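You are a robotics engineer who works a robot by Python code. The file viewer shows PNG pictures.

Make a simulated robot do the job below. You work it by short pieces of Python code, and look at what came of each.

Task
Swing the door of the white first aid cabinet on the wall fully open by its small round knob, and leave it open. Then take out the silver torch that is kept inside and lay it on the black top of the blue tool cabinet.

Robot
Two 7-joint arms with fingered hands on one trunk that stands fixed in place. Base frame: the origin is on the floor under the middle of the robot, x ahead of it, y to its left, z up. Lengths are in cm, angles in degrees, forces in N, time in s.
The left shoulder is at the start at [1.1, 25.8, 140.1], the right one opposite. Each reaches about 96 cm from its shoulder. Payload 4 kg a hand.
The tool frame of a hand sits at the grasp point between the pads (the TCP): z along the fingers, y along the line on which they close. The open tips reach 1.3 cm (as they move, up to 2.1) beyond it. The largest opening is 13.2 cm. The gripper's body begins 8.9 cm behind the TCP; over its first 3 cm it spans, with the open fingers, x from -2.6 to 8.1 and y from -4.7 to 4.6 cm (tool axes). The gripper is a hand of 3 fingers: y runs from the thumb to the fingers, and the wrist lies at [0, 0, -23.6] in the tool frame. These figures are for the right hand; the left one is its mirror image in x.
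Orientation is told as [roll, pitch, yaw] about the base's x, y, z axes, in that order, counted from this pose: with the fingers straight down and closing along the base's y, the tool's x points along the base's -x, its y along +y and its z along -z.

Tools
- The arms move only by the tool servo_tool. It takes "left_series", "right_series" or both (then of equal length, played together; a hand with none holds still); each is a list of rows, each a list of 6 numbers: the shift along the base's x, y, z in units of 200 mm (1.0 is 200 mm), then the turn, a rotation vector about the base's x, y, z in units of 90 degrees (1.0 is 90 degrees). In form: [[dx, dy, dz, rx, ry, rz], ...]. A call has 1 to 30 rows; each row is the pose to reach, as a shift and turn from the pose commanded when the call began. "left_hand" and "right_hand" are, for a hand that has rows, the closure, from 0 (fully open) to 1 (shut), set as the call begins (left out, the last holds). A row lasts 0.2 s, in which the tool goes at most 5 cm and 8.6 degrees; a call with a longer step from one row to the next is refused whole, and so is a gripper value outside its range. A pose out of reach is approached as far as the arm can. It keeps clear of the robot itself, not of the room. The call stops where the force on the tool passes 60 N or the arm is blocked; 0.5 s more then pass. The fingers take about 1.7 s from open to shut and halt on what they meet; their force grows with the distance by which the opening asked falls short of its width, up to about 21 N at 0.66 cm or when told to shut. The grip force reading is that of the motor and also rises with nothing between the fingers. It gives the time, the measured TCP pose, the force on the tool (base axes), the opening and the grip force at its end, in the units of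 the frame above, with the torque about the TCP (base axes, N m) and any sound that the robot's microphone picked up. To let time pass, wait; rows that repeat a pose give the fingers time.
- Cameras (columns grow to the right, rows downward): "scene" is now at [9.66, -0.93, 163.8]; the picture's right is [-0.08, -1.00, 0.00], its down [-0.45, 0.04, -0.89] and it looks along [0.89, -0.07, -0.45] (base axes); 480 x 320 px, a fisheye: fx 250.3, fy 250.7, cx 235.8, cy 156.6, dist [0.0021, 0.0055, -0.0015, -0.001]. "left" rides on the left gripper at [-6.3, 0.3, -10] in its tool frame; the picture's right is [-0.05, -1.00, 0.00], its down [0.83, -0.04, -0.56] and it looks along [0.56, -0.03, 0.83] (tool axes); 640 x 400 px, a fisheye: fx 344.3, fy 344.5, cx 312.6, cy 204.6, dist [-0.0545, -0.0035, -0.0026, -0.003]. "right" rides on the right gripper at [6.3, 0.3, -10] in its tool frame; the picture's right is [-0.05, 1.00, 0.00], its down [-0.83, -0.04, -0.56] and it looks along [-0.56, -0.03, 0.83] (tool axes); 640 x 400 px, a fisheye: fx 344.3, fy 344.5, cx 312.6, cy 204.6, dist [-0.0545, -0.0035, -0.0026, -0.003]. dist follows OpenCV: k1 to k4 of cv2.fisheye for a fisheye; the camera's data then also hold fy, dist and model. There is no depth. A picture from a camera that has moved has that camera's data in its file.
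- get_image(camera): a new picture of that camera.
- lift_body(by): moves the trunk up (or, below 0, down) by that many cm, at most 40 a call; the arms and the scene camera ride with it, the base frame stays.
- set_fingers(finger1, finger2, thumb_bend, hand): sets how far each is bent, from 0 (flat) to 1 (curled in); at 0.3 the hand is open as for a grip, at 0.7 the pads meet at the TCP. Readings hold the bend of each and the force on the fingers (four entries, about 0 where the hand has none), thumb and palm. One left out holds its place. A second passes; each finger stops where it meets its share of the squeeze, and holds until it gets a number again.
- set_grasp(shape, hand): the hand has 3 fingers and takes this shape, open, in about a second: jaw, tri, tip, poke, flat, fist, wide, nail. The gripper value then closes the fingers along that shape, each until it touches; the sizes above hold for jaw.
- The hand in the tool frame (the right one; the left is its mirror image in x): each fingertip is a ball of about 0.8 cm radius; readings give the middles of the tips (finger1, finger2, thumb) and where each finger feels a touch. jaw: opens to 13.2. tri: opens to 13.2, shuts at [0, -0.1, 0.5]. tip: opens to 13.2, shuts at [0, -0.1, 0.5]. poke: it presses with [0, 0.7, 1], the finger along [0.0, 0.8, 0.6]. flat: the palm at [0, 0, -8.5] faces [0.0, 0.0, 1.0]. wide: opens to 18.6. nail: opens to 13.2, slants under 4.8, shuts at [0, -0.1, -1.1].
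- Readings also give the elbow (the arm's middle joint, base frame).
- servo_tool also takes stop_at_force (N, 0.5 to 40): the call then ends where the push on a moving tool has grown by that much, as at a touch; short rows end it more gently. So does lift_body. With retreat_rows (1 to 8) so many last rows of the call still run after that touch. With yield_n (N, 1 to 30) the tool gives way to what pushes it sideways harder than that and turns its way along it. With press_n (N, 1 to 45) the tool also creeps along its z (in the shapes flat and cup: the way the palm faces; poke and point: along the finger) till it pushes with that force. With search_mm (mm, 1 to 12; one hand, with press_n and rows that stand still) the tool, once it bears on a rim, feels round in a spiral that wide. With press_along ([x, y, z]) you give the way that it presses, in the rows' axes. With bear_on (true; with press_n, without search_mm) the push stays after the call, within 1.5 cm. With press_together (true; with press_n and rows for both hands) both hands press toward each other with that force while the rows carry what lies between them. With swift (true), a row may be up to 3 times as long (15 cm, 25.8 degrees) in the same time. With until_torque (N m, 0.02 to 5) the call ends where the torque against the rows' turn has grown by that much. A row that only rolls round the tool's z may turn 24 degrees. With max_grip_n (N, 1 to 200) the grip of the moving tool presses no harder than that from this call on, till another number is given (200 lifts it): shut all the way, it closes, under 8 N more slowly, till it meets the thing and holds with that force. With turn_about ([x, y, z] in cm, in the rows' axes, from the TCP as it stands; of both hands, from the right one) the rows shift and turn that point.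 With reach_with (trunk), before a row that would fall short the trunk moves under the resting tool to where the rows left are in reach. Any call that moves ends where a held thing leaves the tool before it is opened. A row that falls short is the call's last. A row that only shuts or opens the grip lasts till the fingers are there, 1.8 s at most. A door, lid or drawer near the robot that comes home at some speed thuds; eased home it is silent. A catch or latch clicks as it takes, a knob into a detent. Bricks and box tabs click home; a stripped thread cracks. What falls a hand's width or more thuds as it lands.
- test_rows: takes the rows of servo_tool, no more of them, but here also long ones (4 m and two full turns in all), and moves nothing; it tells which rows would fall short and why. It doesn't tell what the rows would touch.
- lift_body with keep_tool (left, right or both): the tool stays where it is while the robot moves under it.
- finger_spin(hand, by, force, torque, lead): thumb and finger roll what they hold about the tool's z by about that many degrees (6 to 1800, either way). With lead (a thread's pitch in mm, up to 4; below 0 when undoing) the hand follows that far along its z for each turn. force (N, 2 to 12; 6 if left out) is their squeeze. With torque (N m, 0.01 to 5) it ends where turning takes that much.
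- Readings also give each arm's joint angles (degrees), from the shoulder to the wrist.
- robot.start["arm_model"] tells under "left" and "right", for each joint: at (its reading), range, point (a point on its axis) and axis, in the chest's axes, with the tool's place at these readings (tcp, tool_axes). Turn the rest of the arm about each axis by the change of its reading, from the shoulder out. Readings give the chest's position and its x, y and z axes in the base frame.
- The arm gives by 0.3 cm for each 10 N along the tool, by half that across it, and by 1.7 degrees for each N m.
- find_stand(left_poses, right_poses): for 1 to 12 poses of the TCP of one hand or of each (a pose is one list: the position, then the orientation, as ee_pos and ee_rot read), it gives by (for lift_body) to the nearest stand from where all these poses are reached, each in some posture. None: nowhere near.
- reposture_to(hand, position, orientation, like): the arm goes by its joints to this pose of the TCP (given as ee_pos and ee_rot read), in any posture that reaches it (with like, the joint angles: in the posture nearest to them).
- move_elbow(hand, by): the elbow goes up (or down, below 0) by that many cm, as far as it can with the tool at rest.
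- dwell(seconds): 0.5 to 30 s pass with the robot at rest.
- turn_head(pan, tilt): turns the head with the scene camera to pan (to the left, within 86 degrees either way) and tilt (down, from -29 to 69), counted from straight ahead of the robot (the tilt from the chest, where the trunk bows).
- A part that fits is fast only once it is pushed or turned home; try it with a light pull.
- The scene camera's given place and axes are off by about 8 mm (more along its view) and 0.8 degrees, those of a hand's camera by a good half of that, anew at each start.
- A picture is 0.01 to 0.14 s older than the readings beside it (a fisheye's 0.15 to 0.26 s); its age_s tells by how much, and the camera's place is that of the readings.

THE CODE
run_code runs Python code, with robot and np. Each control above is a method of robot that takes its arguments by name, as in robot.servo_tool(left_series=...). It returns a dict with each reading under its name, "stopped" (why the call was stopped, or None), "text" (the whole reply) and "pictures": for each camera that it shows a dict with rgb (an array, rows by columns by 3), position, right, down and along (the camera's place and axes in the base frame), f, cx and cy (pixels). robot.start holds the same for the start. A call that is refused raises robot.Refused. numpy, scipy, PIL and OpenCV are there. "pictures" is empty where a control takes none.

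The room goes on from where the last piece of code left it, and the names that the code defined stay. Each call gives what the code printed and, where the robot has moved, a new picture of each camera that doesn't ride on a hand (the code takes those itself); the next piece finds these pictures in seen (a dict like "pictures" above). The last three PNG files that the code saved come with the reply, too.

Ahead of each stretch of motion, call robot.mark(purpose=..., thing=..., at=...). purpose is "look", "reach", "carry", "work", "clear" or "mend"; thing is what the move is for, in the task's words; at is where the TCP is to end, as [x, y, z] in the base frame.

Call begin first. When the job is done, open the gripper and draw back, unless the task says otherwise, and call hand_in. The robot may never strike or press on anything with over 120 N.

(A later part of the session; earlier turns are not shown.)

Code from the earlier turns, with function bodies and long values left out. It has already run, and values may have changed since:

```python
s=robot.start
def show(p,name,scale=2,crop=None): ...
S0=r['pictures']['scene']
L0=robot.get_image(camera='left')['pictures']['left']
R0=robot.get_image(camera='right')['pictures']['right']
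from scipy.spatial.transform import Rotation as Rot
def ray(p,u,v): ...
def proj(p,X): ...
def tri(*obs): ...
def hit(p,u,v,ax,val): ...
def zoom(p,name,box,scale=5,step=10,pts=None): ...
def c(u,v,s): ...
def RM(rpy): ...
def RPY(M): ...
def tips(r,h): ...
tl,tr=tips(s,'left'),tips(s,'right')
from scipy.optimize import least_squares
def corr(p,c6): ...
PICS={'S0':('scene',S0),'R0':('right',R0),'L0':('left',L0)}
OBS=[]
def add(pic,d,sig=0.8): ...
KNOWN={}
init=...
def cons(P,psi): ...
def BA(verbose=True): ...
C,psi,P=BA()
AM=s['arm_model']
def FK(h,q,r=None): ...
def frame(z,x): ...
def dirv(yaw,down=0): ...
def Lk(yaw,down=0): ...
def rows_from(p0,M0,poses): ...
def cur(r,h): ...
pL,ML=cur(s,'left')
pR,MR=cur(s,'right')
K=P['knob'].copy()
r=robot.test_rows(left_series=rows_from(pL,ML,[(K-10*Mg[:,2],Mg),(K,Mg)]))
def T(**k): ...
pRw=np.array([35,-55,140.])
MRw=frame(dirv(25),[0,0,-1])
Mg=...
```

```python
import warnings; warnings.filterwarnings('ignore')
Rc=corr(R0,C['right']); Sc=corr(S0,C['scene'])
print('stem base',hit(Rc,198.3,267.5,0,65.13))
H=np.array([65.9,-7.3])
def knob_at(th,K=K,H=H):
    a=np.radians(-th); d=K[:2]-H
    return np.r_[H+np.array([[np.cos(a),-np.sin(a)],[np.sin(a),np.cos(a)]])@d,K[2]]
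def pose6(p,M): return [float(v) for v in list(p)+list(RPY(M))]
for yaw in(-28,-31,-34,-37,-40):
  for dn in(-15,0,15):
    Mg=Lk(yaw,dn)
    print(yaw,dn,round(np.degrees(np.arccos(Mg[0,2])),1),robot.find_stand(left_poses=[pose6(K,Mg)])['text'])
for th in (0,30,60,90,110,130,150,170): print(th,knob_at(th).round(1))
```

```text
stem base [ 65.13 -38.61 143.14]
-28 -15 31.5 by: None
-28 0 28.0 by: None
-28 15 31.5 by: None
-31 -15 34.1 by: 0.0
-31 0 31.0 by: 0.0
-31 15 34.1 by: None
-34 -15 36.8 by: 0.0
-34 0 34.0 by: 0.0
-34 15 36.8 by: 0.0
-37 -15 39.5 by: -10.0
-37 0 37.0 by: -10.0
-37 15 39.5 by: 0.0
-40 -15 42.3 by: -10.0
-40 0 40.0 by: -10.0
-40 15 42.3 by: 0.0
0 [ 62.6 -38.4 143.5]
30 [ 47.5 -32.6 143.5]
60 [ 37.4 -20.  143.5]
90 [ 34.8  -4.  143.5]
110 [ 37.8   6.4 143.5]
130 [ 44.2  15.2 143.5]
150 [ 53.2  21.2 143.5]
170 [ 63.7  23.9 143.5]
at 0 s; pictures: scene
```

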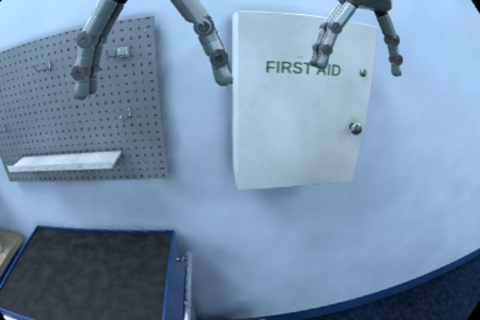

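```python
from scipy.spatial.transform import Slerp
def ik_step(h,q,p,M,r=None,w=0.02,qref=None):
    rg=np.array(AM[h]['range']); q0=np.clip(np.array(q,float),rg[:,0]+.01,rg[:,1]-.01)
    def f(x):
        pp,MM,pts=FK(h,x,r)
        return np.r_[(pp-p)*3,Rot.from_matrix(MM@M.T).as_rotvec(degrees=True),w*(x-q0),0.004*(x-rg.mean(1))]
    o=least_squares(f,q0,bounds=(rg[:,0],rg[:,1])); return o.x,np.linalg.norm(o.fun[:3])/3,np.linalg.norm(o.fun[3:6])
def ease(n):
    t=np.arange(1,n+1)/n; return 0.35*t+0.65*(3*t**2-2*t**3)
def bez(ctrl,t):
    c=np.array(ctrl,float)
    while len(c)>1: c=c[:-1]*(1-t)+c[1:]*t
    return c[0]
def path(ctrl,Ms,n,tk=None):
    sl=Slerp(tk if tk is not None else np.linspace(0,1,len(Ms)),Rot.from_matrix(np.array(Ms)))
    return [(bez(ctrl,t),sl(min(t,1)).as_matrix()) for t in ease(n)]
def steps(p0,M0,poses):
    a=[(p0,M0)]+list(poses)
    return round(max(np.linalg.norm(a[i+1][0]-a[i][0]) for i in range(len(poses))),2),round(max(np.degrees(Rot.from_matrix(a[i+1][1]@a[i][1].T).magnitude()) for i in range(len(poses))),2)
def sim(h,r,poses,every=3):
    q=r[h+'_joint angles']; out=[]
    for i,(p,M) in enumerate(poses):
        q,ep,er=ik_step(h,q,p,M,r); pts=FK(h,q,r)[2]; out.append((q,pts))
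        if i%every==0 or i==len(poses)-1: print(i,np.round(p,0),'q',q.round(0),'elb',pts[3].round(0),'wr',pts[5].round(0),round(ep,1),round(er,1))
    return out
Mg=Lk(-40)
pre=K-11*Mg[:,2]
PL=path([pL,[37,-3,152],pre-10*Mg[:,2],pre],[ML,Mg],20)
MRw=frame(dirv(5),dirv(-85))
pRw=np.array([38,-56,143.])
PR=path([pR,[42,-42,160],[40,-54,150],pRw],[MR,MRw],20)
print(steps(pL,ML,PL),steps(pR,MR,PR))
a=sim('left',s,PL+[(K,Mg)]); b=sim('right',s,PR)
print(T(left_series=rows_from(pL,ML,PL+[(K,Mg)]),right_series=rows_from(pR,MR,PR+PR[-1:])))
```

```text
(np.float64(3.51), np.float64(9.6)) (np.float64(2.83), np.float64(8.12))
0 [ 34.   5. 161.] q [145.  21. -97.  73. -45. 115. -33.] elb [ 20.  35. 167.] wr [ 33.   4. 184.] 0.0 0.0
3 [ 35.   1. 157.] q [143.  17. -92.  79. -57. 110. -39.] elb [ 22.  33. 166.] wr [ 30.  -1. 180.] 0.0 0.0
6 [ 38.  -5. 153.] q [142.  11. -91.  85. -73.  99. -48.] elb [ 22.  29. 167.] wr [ 26.  -7. 173.] 0.0 0.0
9 [ 42. -14. 149.] q [141.   2. -94.  89. -91.  85. -55.] elb [ 23.  24. 166.] wr [ 24. -13. 163.] 0.0 0.0
12 [ 47. -22. 146.] q [ 140.   -6. -100.   90. -112.   70.  -59.] elb [ 23.  19. 165.] wr [ 25. -17. 154.] 0.0 0.0
15 [ 51. -28. 144.] q [ 137.  -11. -107.   89. -134.   56.  -59.] elb [ 24.  16. 163.] wr [ 30. -17. 147.] 0.0 0.0
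18 [ 54. -31. 144.] q [ 132.  -12. -111.   87. -153.   48.  -60.] elb [ 26.  16. 161.] wr [ 35. -16. 144.] 0.0 0.0
20 [ 63. -38. 144.] q [ 116.  -23. -108.   53. -155.   31.  -77.] elb [ 29.  10. 152.] wr [ 45. -23. 144.] 0.0 0.0
0 [ 43. -25. 162.] q [ 159.   33. -116.   81.  140. -115.  -47.] elb [ 13. -42. 167.] wr [ 42. -25. 186.] 0.0 0.0
3 [ 42. -31. 161.] q [ 158.   45. -111.   94.  125. -115.  -55.] elb [ 12. -48. 164.] wr [ 38. -28. 184.] 0.0 0.0
6 [ 42. -39. 158.] q [ 154.   63. -102.  113.  104. -115.  -69.] elb [ 10. -55. 156.] wr [ 32. -33. 179.] 0.0 0.0
9 [ 41. -46. 154.] q [ 143.   86.  -92.  133.   81. -105.  -92.] elb [  5. -59. 144.] wr [ 25. -39. 170.] 0.0 0.0
12 [ 40. -51. 150.] q [ 141.  112.  -97.  144.   66.  -81. -120.] elb [ -5. -58. 132.] wr [ 19. -47. 160.] 0.2 0.6
15 [ 39. -55. 146.] q [ 170.  138. -118.  144.   64.  -75. -160.] elb [ -2. -50. 117.] wr [ 16. -54. 151.] 0.7 1.9
18 [ 38. -56. 143.] q [ 104.  140.  -90.  144.   85.  -16. -172.] elb [-22. -50. 134.] wr [ 15. -57. 144.] 0.1 0.7
19 [ 38. -56. 143.] q [  77.  142.  -84.  142.   68.   10. -154.] elb [-23. -49. 146.] wr [ 14. -58. 143.] 0.0 0.1
left hand would fall short: row 21 (row 21: the arm would meet the robot's body; short by 2.3 cm and 0.0 degrees; another posture of the arm reaches the last pose; with reach_with the robot looks for a place from which the rows are in reach)
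right hand would fall short: row 13, 14, 15, 16, 17, 18, 19, 20, 21 (row 13: joint 4 at its end (1 is at the shoulder); short by 1.0 cm and 3.0 degrees; another posture of the arm reaches the last pose; with reach_with the robot looks for a place from which the rows are in reach)
at 0 s; pictures: scene
```

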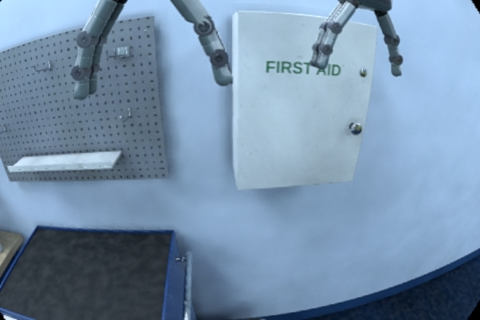

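```python
def short(t):
    import re
    return re.sub(r'; with reach_with[^)]*','',t)
PRs={}
for nm,(pw,Mw) in {'a':([52,-62,138],frame(dirv(0),dirv(-90))),'b':([52,-62,138],frame(dirv(10),dirv(100))),'c':([50,-60,130],frame(dirv(10),dirv(100)))}.items():
    PRs[nm]=path([pR,[46,-42,160],[50,-56,150],pw],[MR,Mw],22)
    print(nm,short(T(right_series=rows_from(pR,MR,PRs[nm])))); sim('right',s,PRs[nm],7)
for dz in(0,6,12,18):
  for yaw in(-34,-38,-42):
    Mg=Lk(yaw); Kz=K+[0.5,-0.5,dz]; pre=Kz-11*Mg[:,2]
    PL=path([pL,[37,-3,152+dz/2],pre-10*Mg[:,2],pre],[ML,Mg],22)+[(Kz-d*Mg[:,2],Mg) for d in(8,5,2,0)]
    print(dz,yaw,short(T(left_series=rows_from(pL,ML,PL),right_series=rows_from(pR,MR,PRs['a']+PRs['a'][-1:]*4))).split('\nright')[0])
```

```text
a every row is in reach
0 [ 43. -25. 162.] q [ 159.   33. -116.   80.  140. -115.  -47.] elb [ 14. -42. 167.] wr [ 43. -24. 186.] 0.0 0.0
7 [ 46. -40. 158.] q [ 147.   61. -101.  109.   97. -112.  -72.] elb [ 12. -54. 156.] wr [ 36. -33. 178.] 0.0 0.0
14 [ 50. -56. 147.] q [ 114.  104.  -92.  132.   50.  -60. -114.] elb [ -4. -59. 138.] wr [ 29. -50. 156.] 0.0 0.0
21 [ 52. -62. 138.] q [ 120.  116. -122.  113.    4.   -1. -108.] elb [ -9. -57. 132.] wr [ 28. -62. 138.] 0.0 0.0
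b every row is in reach
0 [ 43. -25. 162.] q [ 157.   35. -114.   80.  140. -115.  -43.] elb [ 14. -43. 167.] wr [ 43. -26. 186.] 0.0 0.0
7 [ 46. -40. 158.] q [ 138.   70.  -87.   96.  119. -103.  -31.] elb [ 11. -56. 151.] wr [ 37. -48. 178.] 0.0 0.0
14 [ 50. -56. 147.] q [111. 104. -80. 110. 116. -54. -32.] elb [ -4. -59. 139.] wr [ 30. -65. 156.] 0.0 0.0
21 [ 52. -62. 138.] q [ 111.  114. -101.  113.  130.  -15.  -43.] elb [ -9. -58. 136.] wr [ 29. -66. 138.] 0.0 0.0
c every row is in reach
0 [ 43. -25. 162.] q [ 157.   35. -114.   80.  140. -115.  -43.] elb [ 14. -43. 167.] wr [ 43. -26. 186.] 0.0 0.0
7 [ 46. -40. 158.] q [ 138.   70.  -87.   97.  119. -103.  -31.] elb [ 11. -57. 151.] wr [ 37. -48. 178.] 0.0 0.0
14 [ 49. -55. 144.] q [110. 108. -83. 114. 116. -51. -34.] elb [ -6. -59. 138.] wr [ 29. -64. 153.] 0.0 0.0
21 [ 50. -60. 130.] q [ 124.  121. -118.  117.  129.  -14.  -53.] elb [-11. -56. 130.] wr [ 27. -64. 130.] 0.0 0.0
0 -34 left hand would fall short: row 15 (row 15: the arm would meet the robot's body; short by 0.8 cm and 2.0 degrees; another posture of the arm reaches the last pose)
0 -38 left hand would fall short: row 25 (row 25: the arm would meet the robot's body; short by 0.9 cm and 0.0 degrees; another posture of the arm reaches the last pose)
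0 -42 left hand would fall short: row 26 (row 26: the arm would meet the robot's body; short by 1.9 cm and 0.0 degrees; another posture of the arm reaches the last pose)
6 -34 left hand would fall short: row 17 (row 17: the arm would meet the robot's body; short by 1.7 cm and 6.0 degrees; another posture of the arm reaches the last pose)
6 -38 left hand would fall short: row 25 (row 25: the arm would meet the robot's body; short by 1.0 cm and 0.0 degrees; another posture of the arm reaches the last pose)
6 -42 left hand would fall short: row 25 (row 25: the arm would meet the robot's body; short by 0.9 cm and 0.0 degrees; another posture of the arm reaches the last pose)
12 -34 left hand would fall short: row 25, 26 (row 25: the arm would meet the robot's body; short by 3.0 cm and 0.0 degrees; no clear posture reaches the last pose from here; it does with the tool turned by [-6.0, -9.0, -11.0] degrees about the base axes)
12 -38 left hand would fall short: row 24 (row 24: the arm would meet the robot's body; short by 1.0 cm and 0.0 degrees; another posture of the arm reaches the last pose)
12 -42 left hand would fall short: row 24 (row 24: the arm would meet the robot's body; short by 0.9 cm and 0.0 degrees; another posture of the arm reaches the last pose)
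18 -34 left hand would fall short: row 23, 25, 26 (row 23: the arm would meet the robot's body; short by 2.6 cm and 0.0 degrees; no clear posture reaches the last pose from here)
18 -38 left hand would fall short: row 24, 26 (row 24: the arm would meet the robot's body; short by 2.9 cm and 0.0 degrees; no clear posture reaches the last pose from here)
18 -42 left hand would fall short: row 25, 26 (row 25: the arm would meet the robot's body; short by 2.9 cm and 0.0 degrees; another posture of the arm reaches the last pose)
at 0 s; pictures: scene
```

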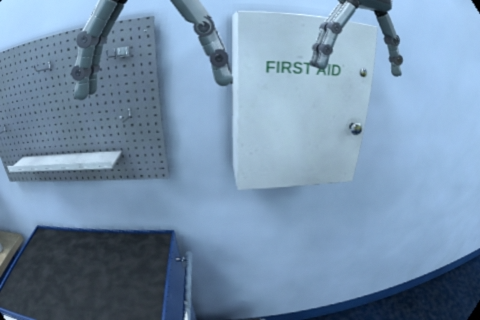

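```python
import re
def Ls(t):
    t=t.split('\nright')[0]
    if 'left hand' not in t: return 'OK'
    return re.sub(r'left hand would fall short: |; with reach_with[^)]*|of the arm reaches the last pose','',t)
for dz in(0,-3.5):
 for dn in(0,-10,10):
  for yaw in(-34,-38,-42):
    Mg=Lk(yaw,dn); Kz=K+[0.5,-0.5,dz]; pre=Kz-11*Mg[:,2]
    PL=path([pL,[38,-2,150+dz/2],pre-8*Mg[:,2],pre],[ML,Mg],19)+[(Kz-d*Mg[:,2],Mg) for d in range(10,-1,-1)]
    print(dz,dn,yaw,Ls(T(left_series=rows_from(pL,ML,PL),right_series=rows_from(pR,MR,PRs['a']+PRs['a'][-1:]*8))))
```

```text
0 0 -34 row 13 (row 13: the arm would meet the robot's body; short by 1.4 cm and 4.0 degrees; another posture )
0 0 -38 row 28 (row 28: the arm would meet the robot's body; short by 0.9 cm and 0.0 degrees; another posture )
0 0 -42 row 29 (row 29: the arm would meet the robot's body; short by 0.9 cm and 0.0 degrees; another posture )
0 -10 -34 row 12, 19, 20, 21, 22, 23, 24, 25, 26, 27, 28, 29, 30 (row 12: the arm would meet the robot's body; short by 1.8 cm and 5.0 degrees; another posture )
0 -10 -38 row 13, 18, 19, 20, 21, 22, 23, 24, 25, 26, 27, 28, 29, 30 (row 13: the arm would meet the robot's body; short by 2.4 cm and 7.0 degrees; another posture )
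0 -10 -42 row 18, 19, 20, 21, 22, 23, 24, 25, 26, 27, 28, 29, 30 (row 18: the arm would meet the robot's body; short by 0.9 cm and 5.0 degrees; another posture )
0 10 -34 row 27 (row 27: the arm would meet the robot's body; short by 1.0 cm and 0.0 degrees; another posture )
0 10 -38 row 28 (row 28: the arm would meet the robot's body; short by 0.9 cm and 0.0 degrees; another posture )
0 10 -42 row 30 (row 30: the arm would meet the robot's body; short by 0.7 cm and 0.0 degrees; another posture )
-3.5 0 -34 row 13, 30 (row 13: the arm would meet the robot's body; short by 2.4 cm and 7.0 degrees; another posture )
-3.5 0 -38 row 29 (row 29: the arm would meet the robot's body; short by 0.9 cm and 0.0 degrees; another posture )
-3.5 0 -42 row 30 (row 30: the arm would meet the robot's body; short by 0.9 cm and 0.0 degrees; another posture )
-3.5 -10 -34 row 12, 18, 19, 20, 21, 22, 23, 24, 25, 26, 27, 28, 29, 30 (row 12: the arm would meet the robot's body; short by 3.7 cm and 10.0 degrees; the last pose is in reach with the trunk moved by -5.0 cm)
-3.5 -10 -38 row 12, 18, 19, 20, 21, 22, 23, 24, 25, 26, 27, 28, 29, 30 (row 12: the arm would meet the robot's body; short by 1.5 cm and 4.0 degrees; another posture )
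-3.5 -10 -42 row 17, 18, 19, 20, 21, 22, 23, 24, 25, 26, 27, 28, 29, 30 (row 17: the arm would meet the robot's body; short by 0.7 cm and 3.0 degrees; another posture )
-3.5 10 -34 row 28 (row 28: the arm would meet the robot's body; short by 0.9 cm and 0.0 degrees; another posture )
-3.5 10 -38 row 28 (row 28: the arm would meet the robot's body; short by 1.0 cm and 0.0 degrees; another posture )
-3.5 10 -42 row 30 (row 30: the arm would meet the robot's body; short by 1.0 cm and 0.0 degrees; another posture )
at 0 s; pictures: scene
```

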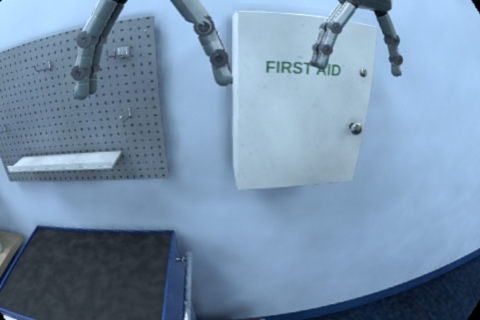

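```python
Lc=corr(L0,C['left'])
for uv in((55,360),(85,440),(262,503),(312,520),(650,575),(825,530),(922,455)): print(hit(Lc,*c(*uv,1.5),2,0))
Mg=Lk(-40,3); pre=K-11*Mg[:,2]
PL=path([pL,[41,-1,152],pre-7*Mg[:,2],pre],[ML,Mg],24)
MRw=frame(dirv(5),dirv(-85)); pRw=np.array([50,-59,137.])
PR=path([pR,[47,-46,160],[50,-57,148],pRw],[MR,MRw],21); PR+=PR[-1:]*3
print(steps(pL,ML,PL),steps(pR,MR,PR))
print(T(left_series=rows_from(pL,ML,PL),right_series=rows_from(pR,MR,PR)))
a=sim('left',s,PL,4); b=sim('right',s,PR,4)
print([round(np.linalg.norm(x[0]-y[0])) for x,y in zip(PL,PR)])
```

```text
[-125.27  250.99    0.  ]
[-199.83  265.08    0.  ]
[-230.64  124.39    0.  ]
[-243.28   92.5     0.  ]
[-326.96 -159.09   -0.  ]
[-308.24 -344.91    0.  ]
[-220.7 -434.1    0. ]
(np.float64(3.02), np.float64(7.96)) (np.float64(3.06), np.float64(7.75))
every row is in reach
0 [ 34.   5. 161.] q [145.  21. -98.  73. -44. 115. -33.] elb [ 21.  35. 167.] wr [ 33.   4. 184.] 0.0 0.0
4 [ 37.   1. 157.] q [141.  17. -92.  77. -59. 110. -42.] elb [ 22.  33. 166.] wr [ 31.  -1. 180.] 0.0 0.0
8 [ 41.  -6. 153.] q [139.  10. -91.  83. -77.  98. -53.] elb [ 24.  29. 166.] wr [ 28.  -8. 172.] 0.0 0.0
12 [ 46. -16. 148.] q [138.  -0. -95.  86. -97.  81. -61.] elb [ 24.  23. 165.] wr [ 26. -15. 162.] 0.0 0.0
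16 [ 50. -25. 145.] q [ 136.   -8. -102.   86. -118.   63.  -66.] elb [ 25.  18. 164.] wr [ 29. -17. 152.] 0.0 0.0
20 [ 53. -30. 144.] q [ 133.  -11. -107.   85. -140.   49.  -67.] elb [ 26.  17. 162.] wr [ 33. -17. 147.] 0.0 0.0
23 [ 54. -31. 144.] q [ 129.   -9. -108.   85. -151.   43.  -69.] elb [ 27.  17. 160.] wr [ 36. -16. 145.] 0.0 0.0
0 [ 43. -25. 162.] q [ 159.   33. -116.   80.  140. -115.  -47.] elb [ 14. -42. 167.] wr [ 43. -25. 186.] 0.0 0.0
4 [ 45. -35. 160.] q [ 154.   49. -108.   94.  116. -115.  -61.] elb [ 13. -49. 162.] wr [ 39. -30. 183.] 0.0 0.0
8 [ 47. -45. 155.] q [ 142.   73.  -97.  116.   84. -106.  -85.] elb [ 10. -57. 150.] wr [ 34. -39. 174.] 0.0 0.0
12 [ 49. -54. 148.] q [ 121.  100.  -92.  132.   59.  -71. -112.] elb [ -1. -60. 138.] wr [ 29. -48. 159.] 0.0 0.0
16 [ 50. -58. 141.] q [ 103.  117.  -99.  129.   38.  -22. -121.] elb [-11. -57. 137.] wr [ 27. -56. 145.] 0.0 0.0
20 [ 50. -59. 137.] q [ 114.  119. -119.  119.   16.    2. -119.] elb [-11. -57. 133.] wr [ 26. -61. 137.] 0.0 0.0
23 [ 50. -59. 137.] q [ 115.  119. -120.  118.    9.    3. -113.] elb [-11. -57. 133.] wr [ 26. -61. 137.] 0.0 0.0
[32, 33, 34, 36, 37, 38, 39, 40, 40, 40, 39, 38, 38, 36, 35, 34, 33, 32, 31, 31, 30, 29, 29, 29]
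at 0 s; pictures: scene
```

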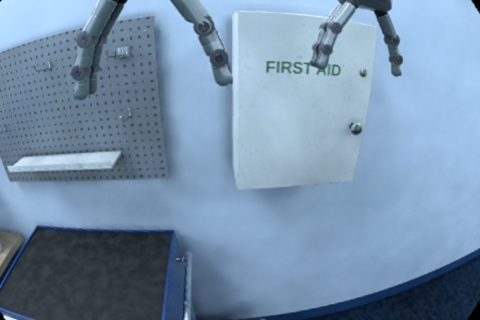

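```python
def rep(r,hs=('left','right')):
    print('t',r['time'],'stopped',r['stopped'])
    for l in r['text'].split('\n'):
        if any(l.startswith(h) for h in hs) or not(l.startswith('left') or l.startswith('right')): print(l)
def pic(cam): return robot.get_image(camera=cam)['pictures'][cam]
robot.mark(purpose='reach',thing='small round knob of the first aid cabinet',at=[float(v) for v in pre])
r1=robot.servo_tool(left_series=rows_from(pL,ML,PL),right_series=rows_from(pR,MR,PR),left_hand=0.5)
rep(r1)
cmdL=PL[-1]; cmdR=PR[-1]
L1=pic('left');R1=pic('right');S1=pic('scene')
show(L1,'l.png',2);show(R1,'r.png',2)
```

```text
t 6.0 stopped None
time: 6.0
left_ee_pos: [54.09, -31.13, 144.14]
left_ee_rot: [86.9, 0.0, -130.2]
left_contact_force: [0.9, 0.0, 0.3]
left_moment: [0.0, 0.03, -0.02]
left_grip_width: 6.7
left_grasp_force: 0.0
left_shape: jaw
left_bend: [0.5, 0.5, 0.5]
left_finger forces: [0.1, 0.1, 0.0, 0.0, 0.0, 0.0]
left_fingertips: [[-1.2, 4.14, 0.64], [1.17, 4.11, 0.68], [0.01, -4.36, 0.53]]
left_joint angles: [136.5, -11.7, -113.4, 87.0, -150.3, 41.4, -59.5]
left_elbow: [24.59, 15.85, 162.36]
right_ee_pos: [49.7, -58.88, 137.05]
right_ee_rot: [-89.9, -0.2, 95.3]
right_contact_force: [1.4, 0.3, 0.1]
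right_moment: [0.0, -0.02, 0.0]
right_grip_width: 13.2
right_grasp_force: 0.1
right_shape: jaw
right_bend: [0.3, 0.3, 0.3]
right_finger forces: [0.0, 0.1, 0.0, 0.0, 0.1, 0.0]
right_fingertips: [[1.23, 7.42, 0.51], [-1.17, 7.42, 0.54], [-0.05, -7.49, 0.4]]
right_joint angles: [116.6, 121.1, -115.6, 126.2, 56.7, -6.2, -159.1]
right_elbow: [-11.64, -56.49, 131.97]
left joints allow a turn about the tool's z of: [10.0, -290.0]
right joints allow a turn about the tool's z of: [360.0, -130.0]
trunk travel left (down, up): [-42.5, 3.7]
chest position: [-2.52, -0.47, 139.79]
chest axes: [[1.0, 0.0, -0.0057], [0.0, 1.0, 0.0028], [0.0057, -0.0028, 1.0]]
head pan, tilt: [-4.8, 26.6]
at 6 s; pictures: scene, l.png, r.png
```

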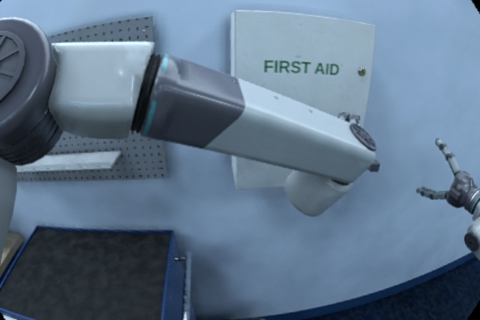

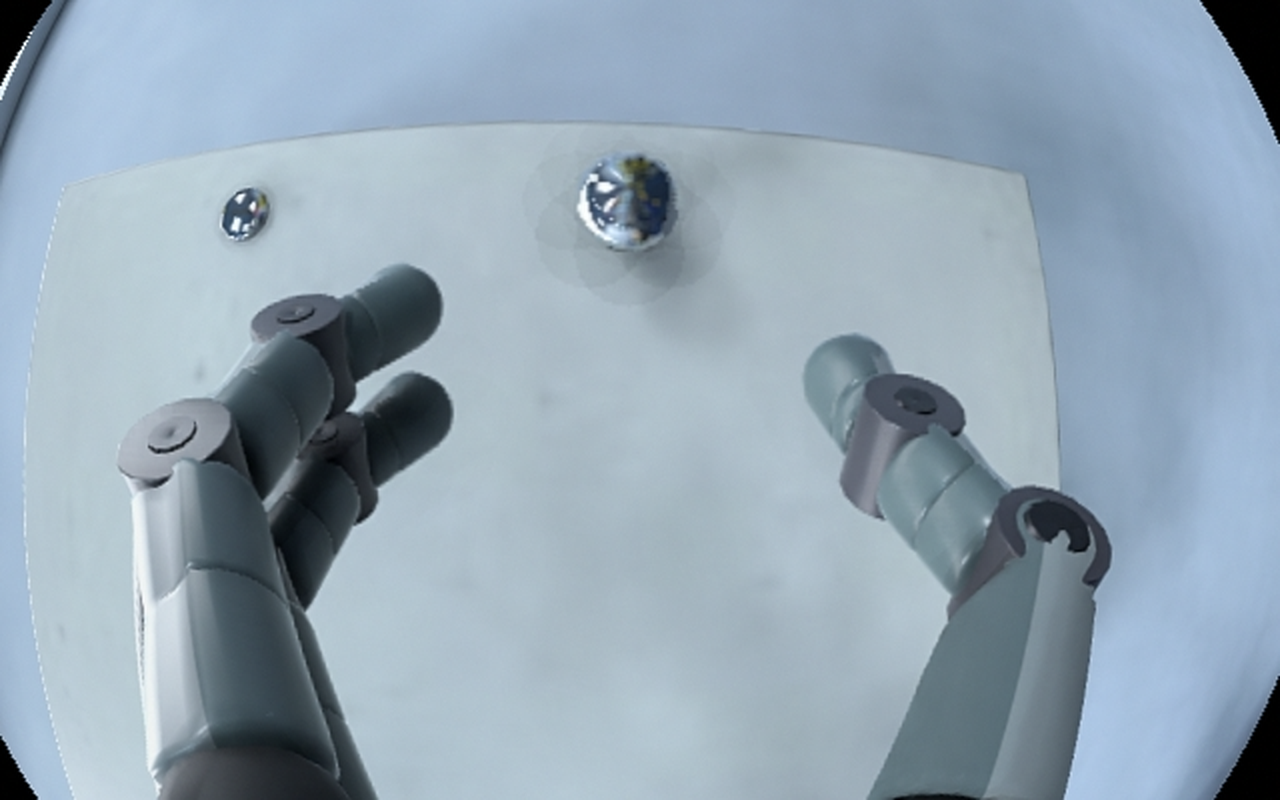

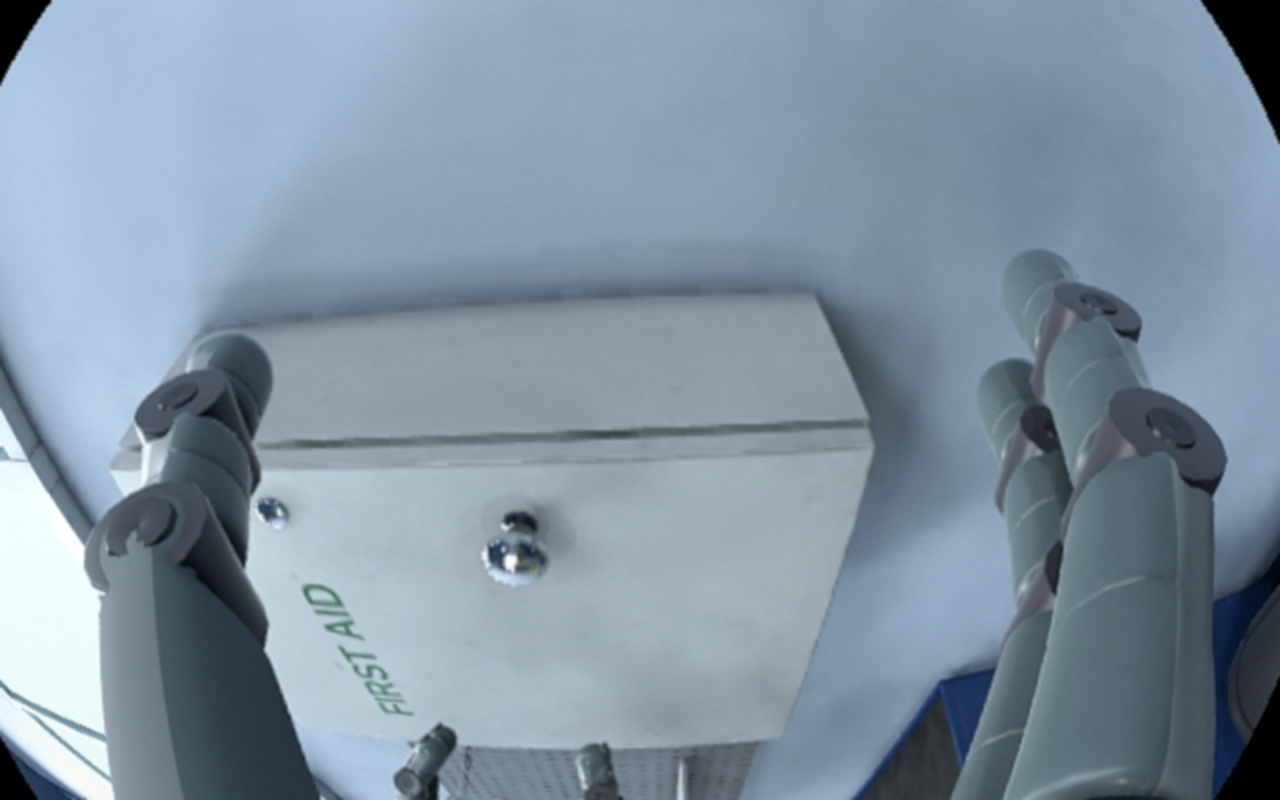

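```python
PICS['L1']=('left',L1);PICS['R1']=('right',R1)
def c2(d,s=2): return {k:c(u,v,s) for k,(u,v) in d.items()}
add('L1',c2({'knob':(627.5,201),'lock':(245,213),'TR':(63,186),'BR':(1026,174)}),0.8)
add('R1',c2({'knob':(515.5,559),'lock':(271,513),'TR':(109,470),'BR':(874,447),'BL':(782,738),'tcBR':(939,679),'Ft':(384,716),'Fb':(412,714)}),1.0)
t1=tips(r1,'left')
for i in range(3): KNOWN[f't1l{i}']=t1[i]
add('L1',c2({'t1l0':(402,303),'t1l1':(415,410),'t1l2':(845,376)}),2)
add('R1',c2({'t1l0':(443,738),'t1l2':(594,757)}),2)
C,psi,P=BA()
Rc=corr(R1,C['right']);Lc=corr(L1,C['left'])
print('wall corner',hit(Rc,*c(816,293,2),1,P['BR'][1]),'door back',hit(Rc,*c(868,426,2),1,P['BR'][1]), 'stem',hit(Rc,*c(519,523,2),0,P['BR'][0]))
d=np.linalg.norm(P['knob']-Lc['position']); print('knob D',49/344*d)
zoom(Rc,'a.png',(220,230,300,310),10,pts=[P['knob']])
```

```text
cost 30.957797293488387 psi -0.12114342858015846 0.18368425436620756
scene [ 0.46 -0.31 -1.59 -0.3   0.6   0.43]
right [-0.22  0.31  0.91 -0.11  0.55 -0.26]
left [ 0.02  0.16 -0.19 -0.   -0.24  0.38]
knob [ 62.52 -38.39 143.46] [0.09 0.07 0.06]
lock [ 64.72 -39.48 158.26] [0.09 0.07 0.07]
BR [ 64.83 -42.75 125.25] [0.1  0.07 0.09]
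BL [ 64.92  -7.18 125.26] [0.1  0.12 0.1 ]
TL [ 64.92  -7.18 170.9 ] [0.14 0.13 0.13]
TR [ 64.85 -42.72 170.9 ] [0.1  0.07 0.12]
tcBR [79.85 16.18 97.01] [0.28 0.3  0.38]
tcBL [80.01 84.   97.01] [0.34 0.66 0.39]
tcFR [34.12 16.18 97.01] [0.23 0.23 0.39]
tcFL [34.18 84.16 97.02] [0.31 0.64 0.39]
Ft [ 64.86 -13.65 159.58] [0.11 0.1  0.1 ]
Fb [ 64.92 -13.6  156.97] [0.11 0.11 0.09]
Db [ 64.86 -30.25 156.95] [0.12 0.1  0.1 ]
peg [72.13 15.51 88.33] [0.65 0.46 1.08]
('R1', 'Ft', 191.75, 357.75, 1.0) [ 0.5 -1.7]
('R1', 't1l0', 221.25, 368.75, 2) [-2.8  3.2]
wall corner [ 80.33 -42.75 124.6 ] door back [ 66.53 -42.75 125.09] stem [ 64.83 -38.54 143.43]
knob D 3.1832403787353094
at 6 s; pictures: a.png
```

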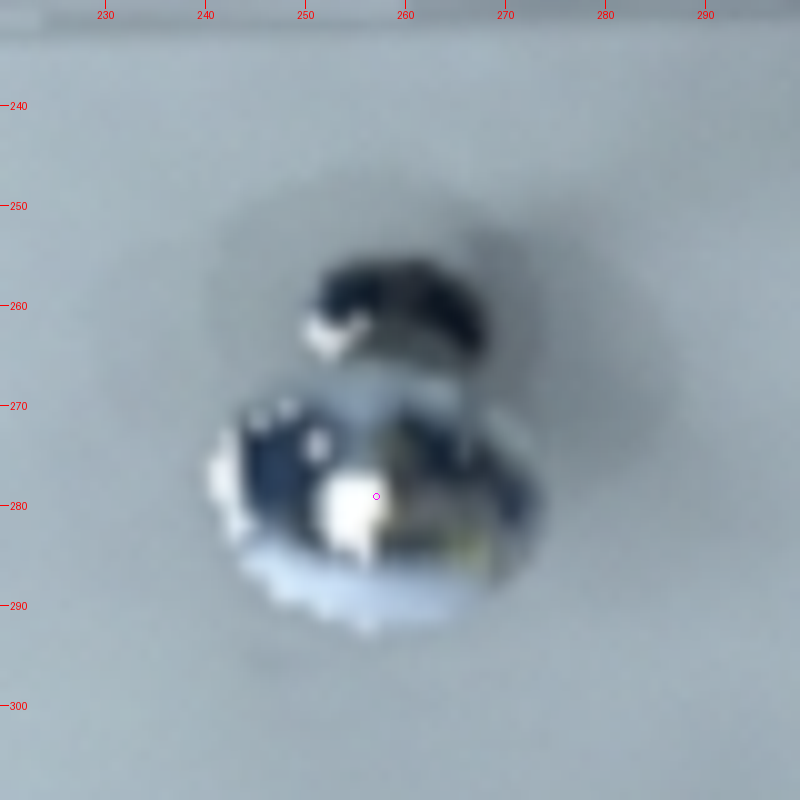

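```python
K=P['knob'].copy(); H=np.array([65.7,-7.3])
G=K-0.35*Mg[:,2]+0.1*Mg[:,1]
pL,ML=cur(r1,'left'); print(pL-cmdL[0])
p0,M0=cmdL
AP=[(p0+(G-p0)*t,Mg) for t in ease(9)]
print(short(T(left_series=rows_from(p0,M0,AP))))
def yaw_at(th): return np.interp(th,[0,10,50,90,110,130,150],[-40,-49,-72,-90,-99,-110,-122])
def swing(th,K=K,H=H):
    M=Lk(yaw_at(th),3); return knob_at(th,K,H)-0.35*M[:,2]+0.1*M[:,1],M
SW=[swing(th) for th in range(7,148,7)]
print(short(T(left_series=rows_from(p0,M0,AP+SW))))
a=sim('left',r1,AP+SW,2)
```

```text
[-0.12811345  0.17814341  0.03715138]
every row is in reach
every row is in reach
0 [ 55. -32. 144.] q [ 135.  -12. -113.   85. -150.   41.  -61.] elb [ 25.  15. 162.] wr [ 37. -17. 145.] 0.0 0.0
2 [ 57. -33. 144.] q [ 131.  -14. -112.   79. -150.   38.  -65.] elb [ 26.  14. 160.] wr [ 38. -18. 145.] 0.0 0.0
4 [ 59. -35. 144.] q [ 127.  -17. -112.   70. -149.   35.  -70.] elb [ 27.  13. 158.] wr [ 41. -20. 145.] 0.0 0.0
6 [ 61. -37. 144.] q [ 124.  -21. -112.   61. -147.   31.  -74.] elb [ 28.  11. 156.] wr [ 43. -22. 145.] 0.0 0.0
8 [ 62. -38. 144.] q [ 121.  -23. -112.   54. -145.   29.  -78.] elb [ 28.   9. 154.] wr [ 44. -23. 145.] 0.0 0.0
10 [ 55. -36. 144.] q [ 120.  -10. -104.   77. -158.   29.  -75.] elb [ 30.  17. 156.] wr [ 40. -18. 145.] 0.0 0.0
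12 [ 48. -33. 144.] q [ 118.    2.  -99.   95. -162.   30.  -77.] elb [ 31.  23. 156.] wr [ 36. -13. 145.] 0.0 0.0
14 [ 42. -28. 144.] q [ 116.   14.  -95.  109. -163.   26.  -81.] elb [ 32.  30. 154.] wr [ 33.  -6. 145.] 0.0 0.0
16 [ 38. -22. 144.] q [ 115.   27.  -93.  121. -161.   18.  -85.] elb [ 30.  38. 153.] wr [ 32.   1. 145.] 0.0 0.0
18 [ 35. -15. 144.] q [ 117.   41.  -96.  129. -158.    5.  -89.] elb [ 26.  45. 152.] wr [ 32.   9. 145.] 0.0 0.0
20 [ 34.  -7. 144.] q [ 124.   55. -104.  132. -160.  -13.  -87.] elb [ 20.  51. 152.] wr [ 33.  17. 145.] 0.0 0.0
22 [ 35.   1. 144.] q [ 131.   64. -114.  128. -164.  -33.  -86.] elb [ 15.  55. 150.] wr [ 37.  24. 145.] 0.0 0.0
24 [ 38.   8. 144.] q [ 136.   66. -124.  117. -164.  -54.  -88.] elb [ 14.  55. 151.] wr [ 42.  31. 145.] 0.0 0.0
26 [ 43.  14. 144.] q [ 131.   61. -124.   99. -164.  -75.  -90.] elb [ 17.  54. 151.] wr [ 50.  36. 145.] 0.0 0.0
28 [ 48.  19. 144.] q [ 120.   51. -119.   76. -164.  -96.  -90.] elb [ 23.  50. 150.] wr [ 59.  40. 145.] 0.0 0.0
29 [ 52.  21. 144.] q [ 113.   43. -115.   60. -164. -107.  -89.] elb [ 26.  46. 149.] wr [ 63.  41. 145.] 0.0 0.0
at 6 s; pictures: scene
```

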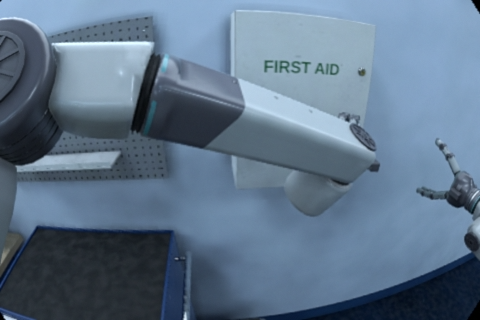

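```python
p0,M0=cur(r1,'left')
AP=[(p0+(G-p0)*t,Mg) for t in ease(9)]
robot.mark(purpose='reach',thing='small round knob of the first aid cabinet',at=[float(v) for v in G])
r2=robot.servo_tool(left_series=rows_from(p0,M0,AP),left_hand=0.55)
rep(r2,('left',)); print(G,tips(r2,'left'))
L2=pic('left');R2=pic('right')
zoom(corr(L2,C['left']),'l.png',(120,60,520,360),3,20,pts=[K]);zoom(corr(R2,C['right']),'r.png',(160,210,360,400),5,pts=[K])
```

```text
t 9.0 stopped None
time: 9.0
left_ee_pos: [62.26, -38.16, 143.64]
left_ee_rot: [86.9, 0.0, -130.2]
left_contact_force: [-1.2, -0.8, 0.3]
left_moment: [0.03, -0.03, 0.01]
left_grip_width: 5.89
left_grasp_force: 0.0
left_shape: jaw
left_bend: [0.52, 0.52, 0.52]
left_finger forces: [0.0, 0.0, 0.0, 0.1, 0.1, 0.1]
left_fingertips: [[-1.23, 3.68, 0.52], [1.21, 3.71, 0.46], [0.03, -3.94, 0.46]]
left_joint angles: [114.0, -19.3, -102.1, 55.8, -149.9, 31.7, -88.7]
left_elbow: [29.99, 11.51, 152.17]
left joints allow a turn about the tool's z of: [10.0, -290.0]
trunk travel left (down, up): [-42.5, 3.7]
chest position: [-2.58, -0.45, 139.92]
chest axes: [[1.0, 0.0, -0.0059], [0.0, 1.0, 0.0033], [0.0059, -0.0033, 1.0]]
head pan, tilt: [-4.8, 26.6]
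[ 62.25948899 -38.16922197 143.57957982] [[ 62.01468285 -39.56306852 147.28649396]
 [ 63.54507807 -37.66178259 147.31969479]
 [ 62.46745335 -38.29603417 139.68088926]]
at 9 s; pictures: scene, l.png, r.png
```

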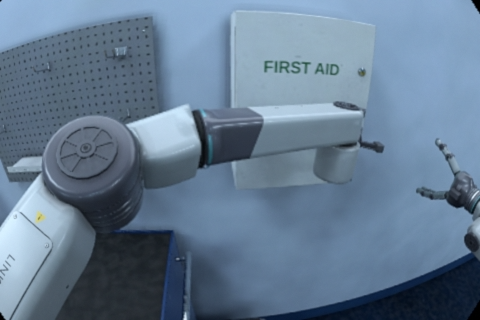

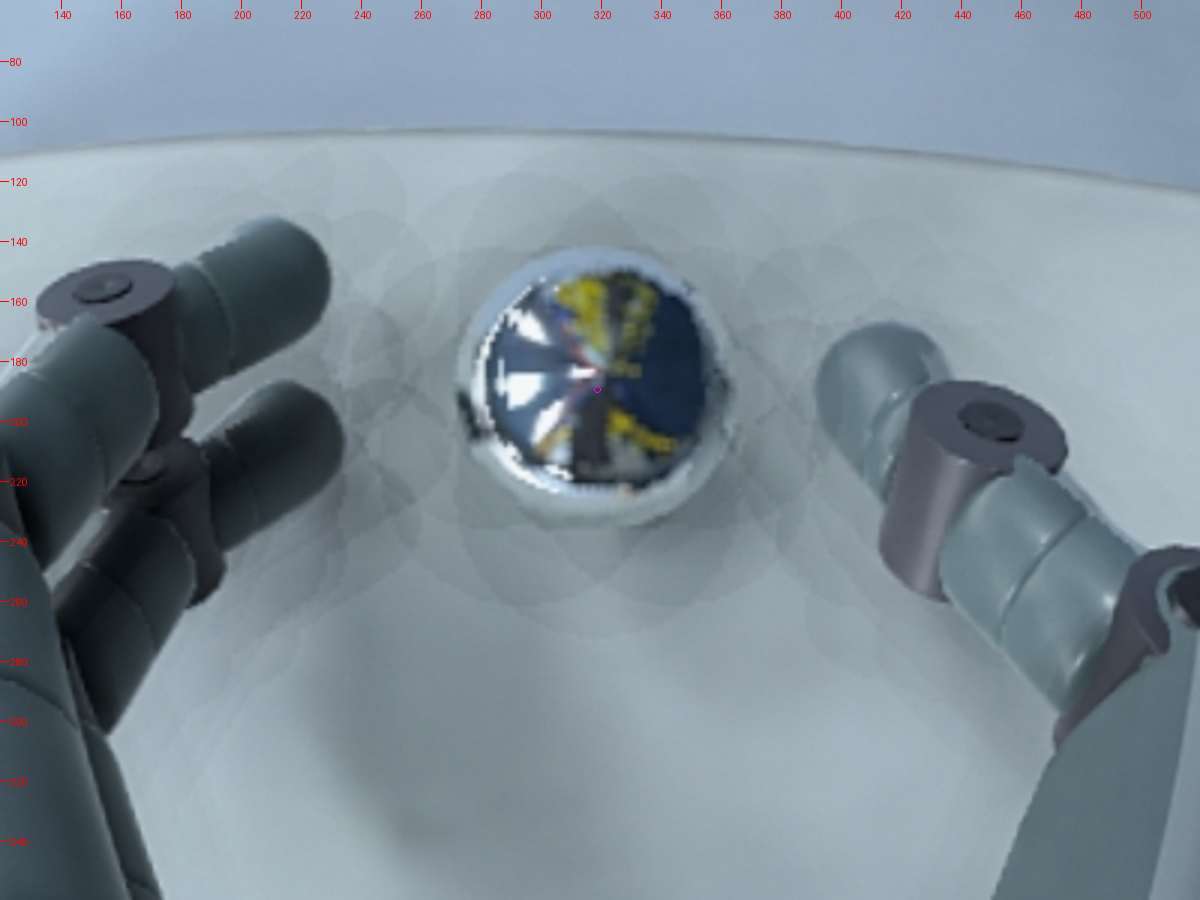

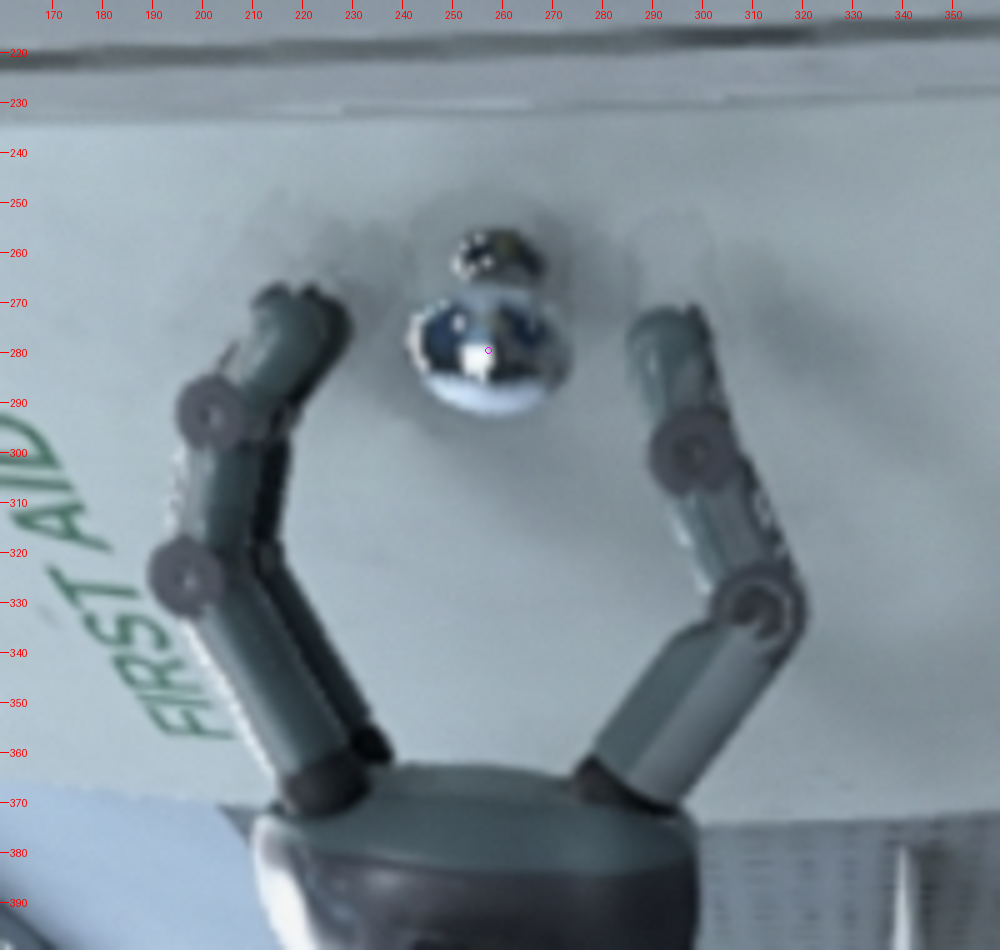

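```python
robot.mark(purpose='reach',thing='small round knob of the first aid cabinet',at=[62.45,-38.2,143.6])
r3=robot.servo_tool(left_series=[[0.2/20,-0.05/20,0,0,0,0]]*5,left_hand=1.0)
rep(r3,('left',)); print(tips(r3,'left'))
L3=pic('left');R3=pic('right')
zoom(corr(L3,C['left']),'l.png',(120,60,520,360),3,20,pts=[K]);zoom(corr(R3,C['right']),'r.png',(160,210,360,400),5,pts=[K])
```

```text
t 10.4 stopped None
time: 10.4
left_ee_pos: [62.34, -38.28, 143.67]
left_ee_rot: [86.9, 0.0, -130.2]
left_contact_force: [0.6, 0.2, -0.6]
left_mean force: [-0.25, 0.07, -0.63]
left_moment: [0.03, 0.03, 0.02]
left_grip_width: 3.02
left_grasp_force: 0.0
left_shape: jaw
left_bend: [0.63, 0.63, 0.59]
left_finger forces: [0.0, 0.0, 0.0, 0.1, 0.5, 0.0]
left_fingertips: [[-1.17, 2.01, 0.51], [1.23, 2.03, 0.52], [0.01, -2.77, 0.44]]
left_touch: [-, -, [-0.08, -1.9, 0.4]]
left_joint angles: [113.9, -19.5, -102.1, 55.2, -149.6, 31.4, -89.0]
left_elbow: [29.88, 11.67, 152.08]
left joints allow a turn about the tool's z of: [10.0, -290.0]
trunk travel left (down, up): [-42.5, 3.7]
chest position: [-2.56, -0.43, 139.92]
chest axes: [[1.0, 0.0, -0.0061], [0.0, 1.0, 0.0032], [0.0061, -0.0032, 1.0]]
head pan, tilt: [-4.8, 26.6]
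[[ 62.05680388 -39.5725033  145.64947851]
 [ 63.61435522 -37.74653607 145.66890846]
 [ 62.56761769 -38.45925936 140.88025875]]
at 10 s; pictures: scene, l.png, r.png
```

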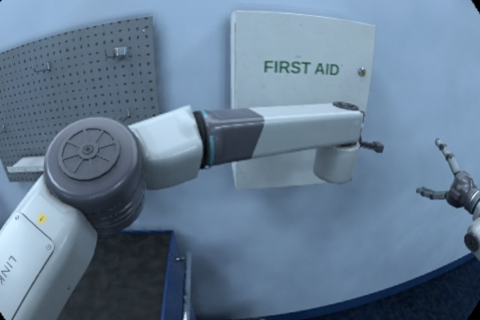

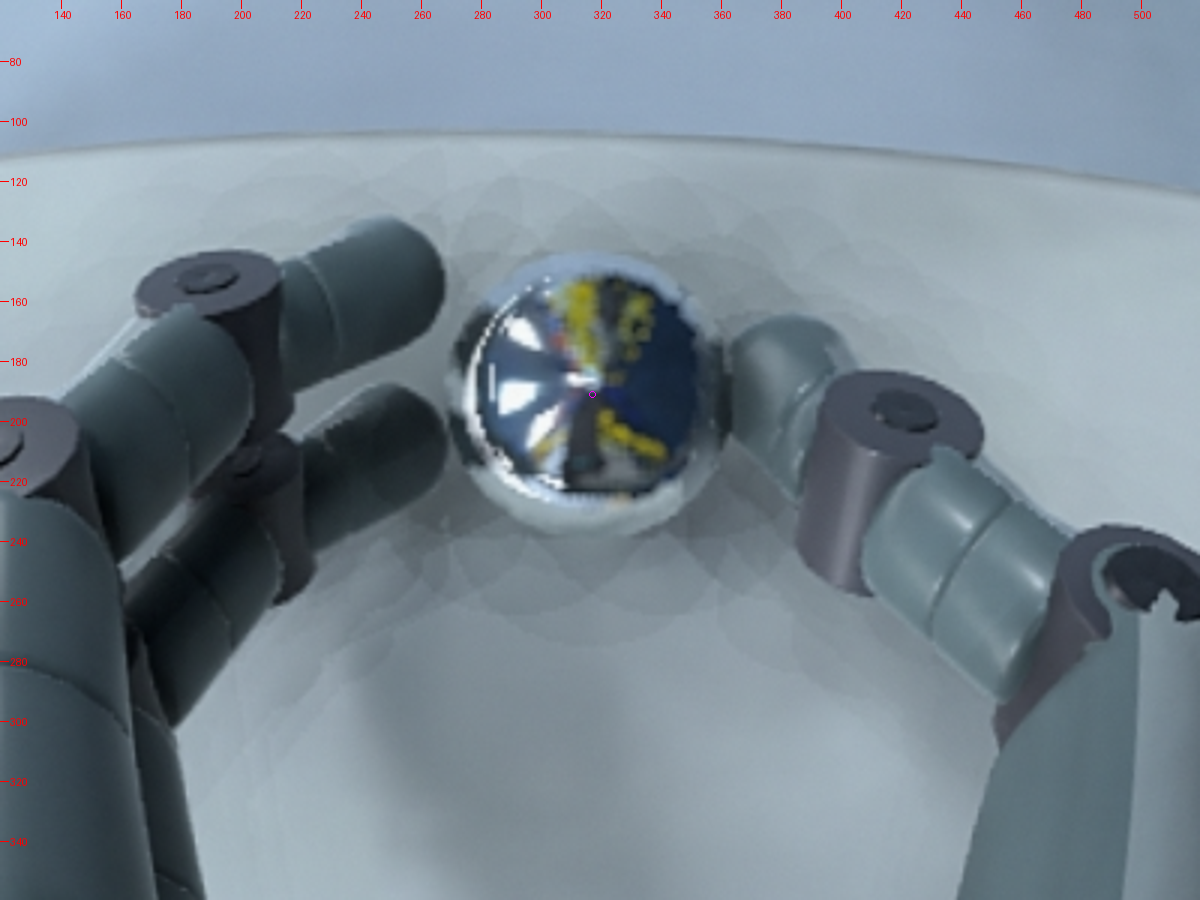

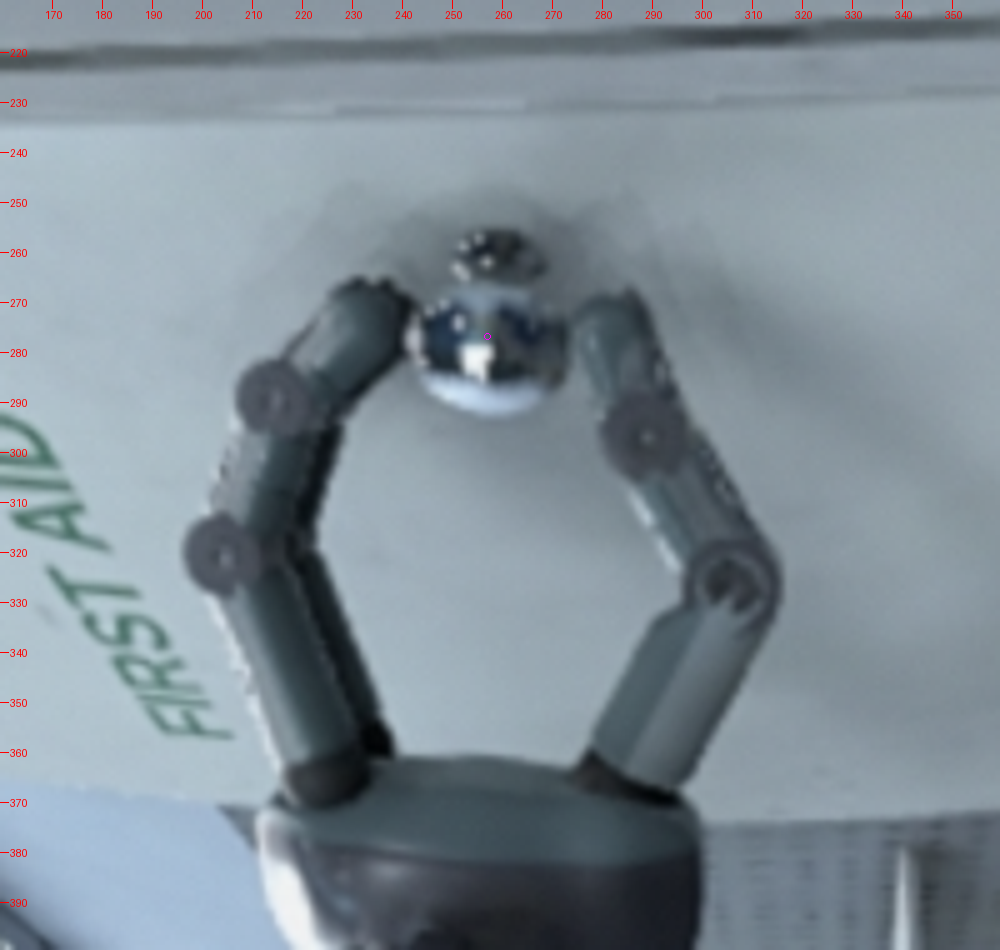

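```python
r4=robot.dwell(seconds=0.8)
rep(r4,('left',)); print(tips(r4,'left'))
L3=pic('left');R3=pic('right')
zoom(corr(L3,C['left']),'l.png',(120,60,520,360),3,20,pts=[K]);zoom(corr(R3,C['right']),'r.png',(160,210,360,400),5,pts=[K])
```

```text
t 11.2 stopped None
time: 11.2
left_ee_pos: [62.36, -38.31, 143.59]
left_ee_rot: [86.8, -0.1, -130.2]
left_contact_force: [0.9, -1.0, 0.6]
left_mean force: [0.35, 0.0, 0.24]
left_moment: [-0.03, 0.09, 0.02]
left_grip_width: 2.58
left_grasp_force: 21.0
left_shape: jaw
left_bend: [0.65, 0.66, 0.6]
left_finger forces: [10.0, 7.4, 0.0, 0.1, 18.7, 0.0]
left_fingertips: [[-1.2, 1.69, 0.47], [1.25, 1.52, 0.48], [0.04, -2.39, 0.44]]
left_touch: [[-0.97, 1.25, 0.42], [0.75, 1.44, -0.02], [0.03, -1.83, 0.27]]
left_joint angles: [113.9, -19.5, -102.1, 55.1, -149.5, 31.3, -89.0]
left_elbow: [29.88, 11.67, 152.08]
trunk travel left (down, up): [-42.5, 3.7]
chest position: [-2.65, -0.51, 140.13]
chest axes: [[1.0, 0.0, -0.0065], [0.0, 1.0, 0.0035], [0.0065, -0.0035, 1.0]]
head pan, tilt: [-4.8, 26.6]
[[ 62.01780292 -39.58812293 145.25322065]
 [ 63.59935789 -37.71737187 145.07865171]
 [ 62.61674799 -38.48010788 141.17909897]]
at 11 s; pictures: scene, l.png, r.png
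```

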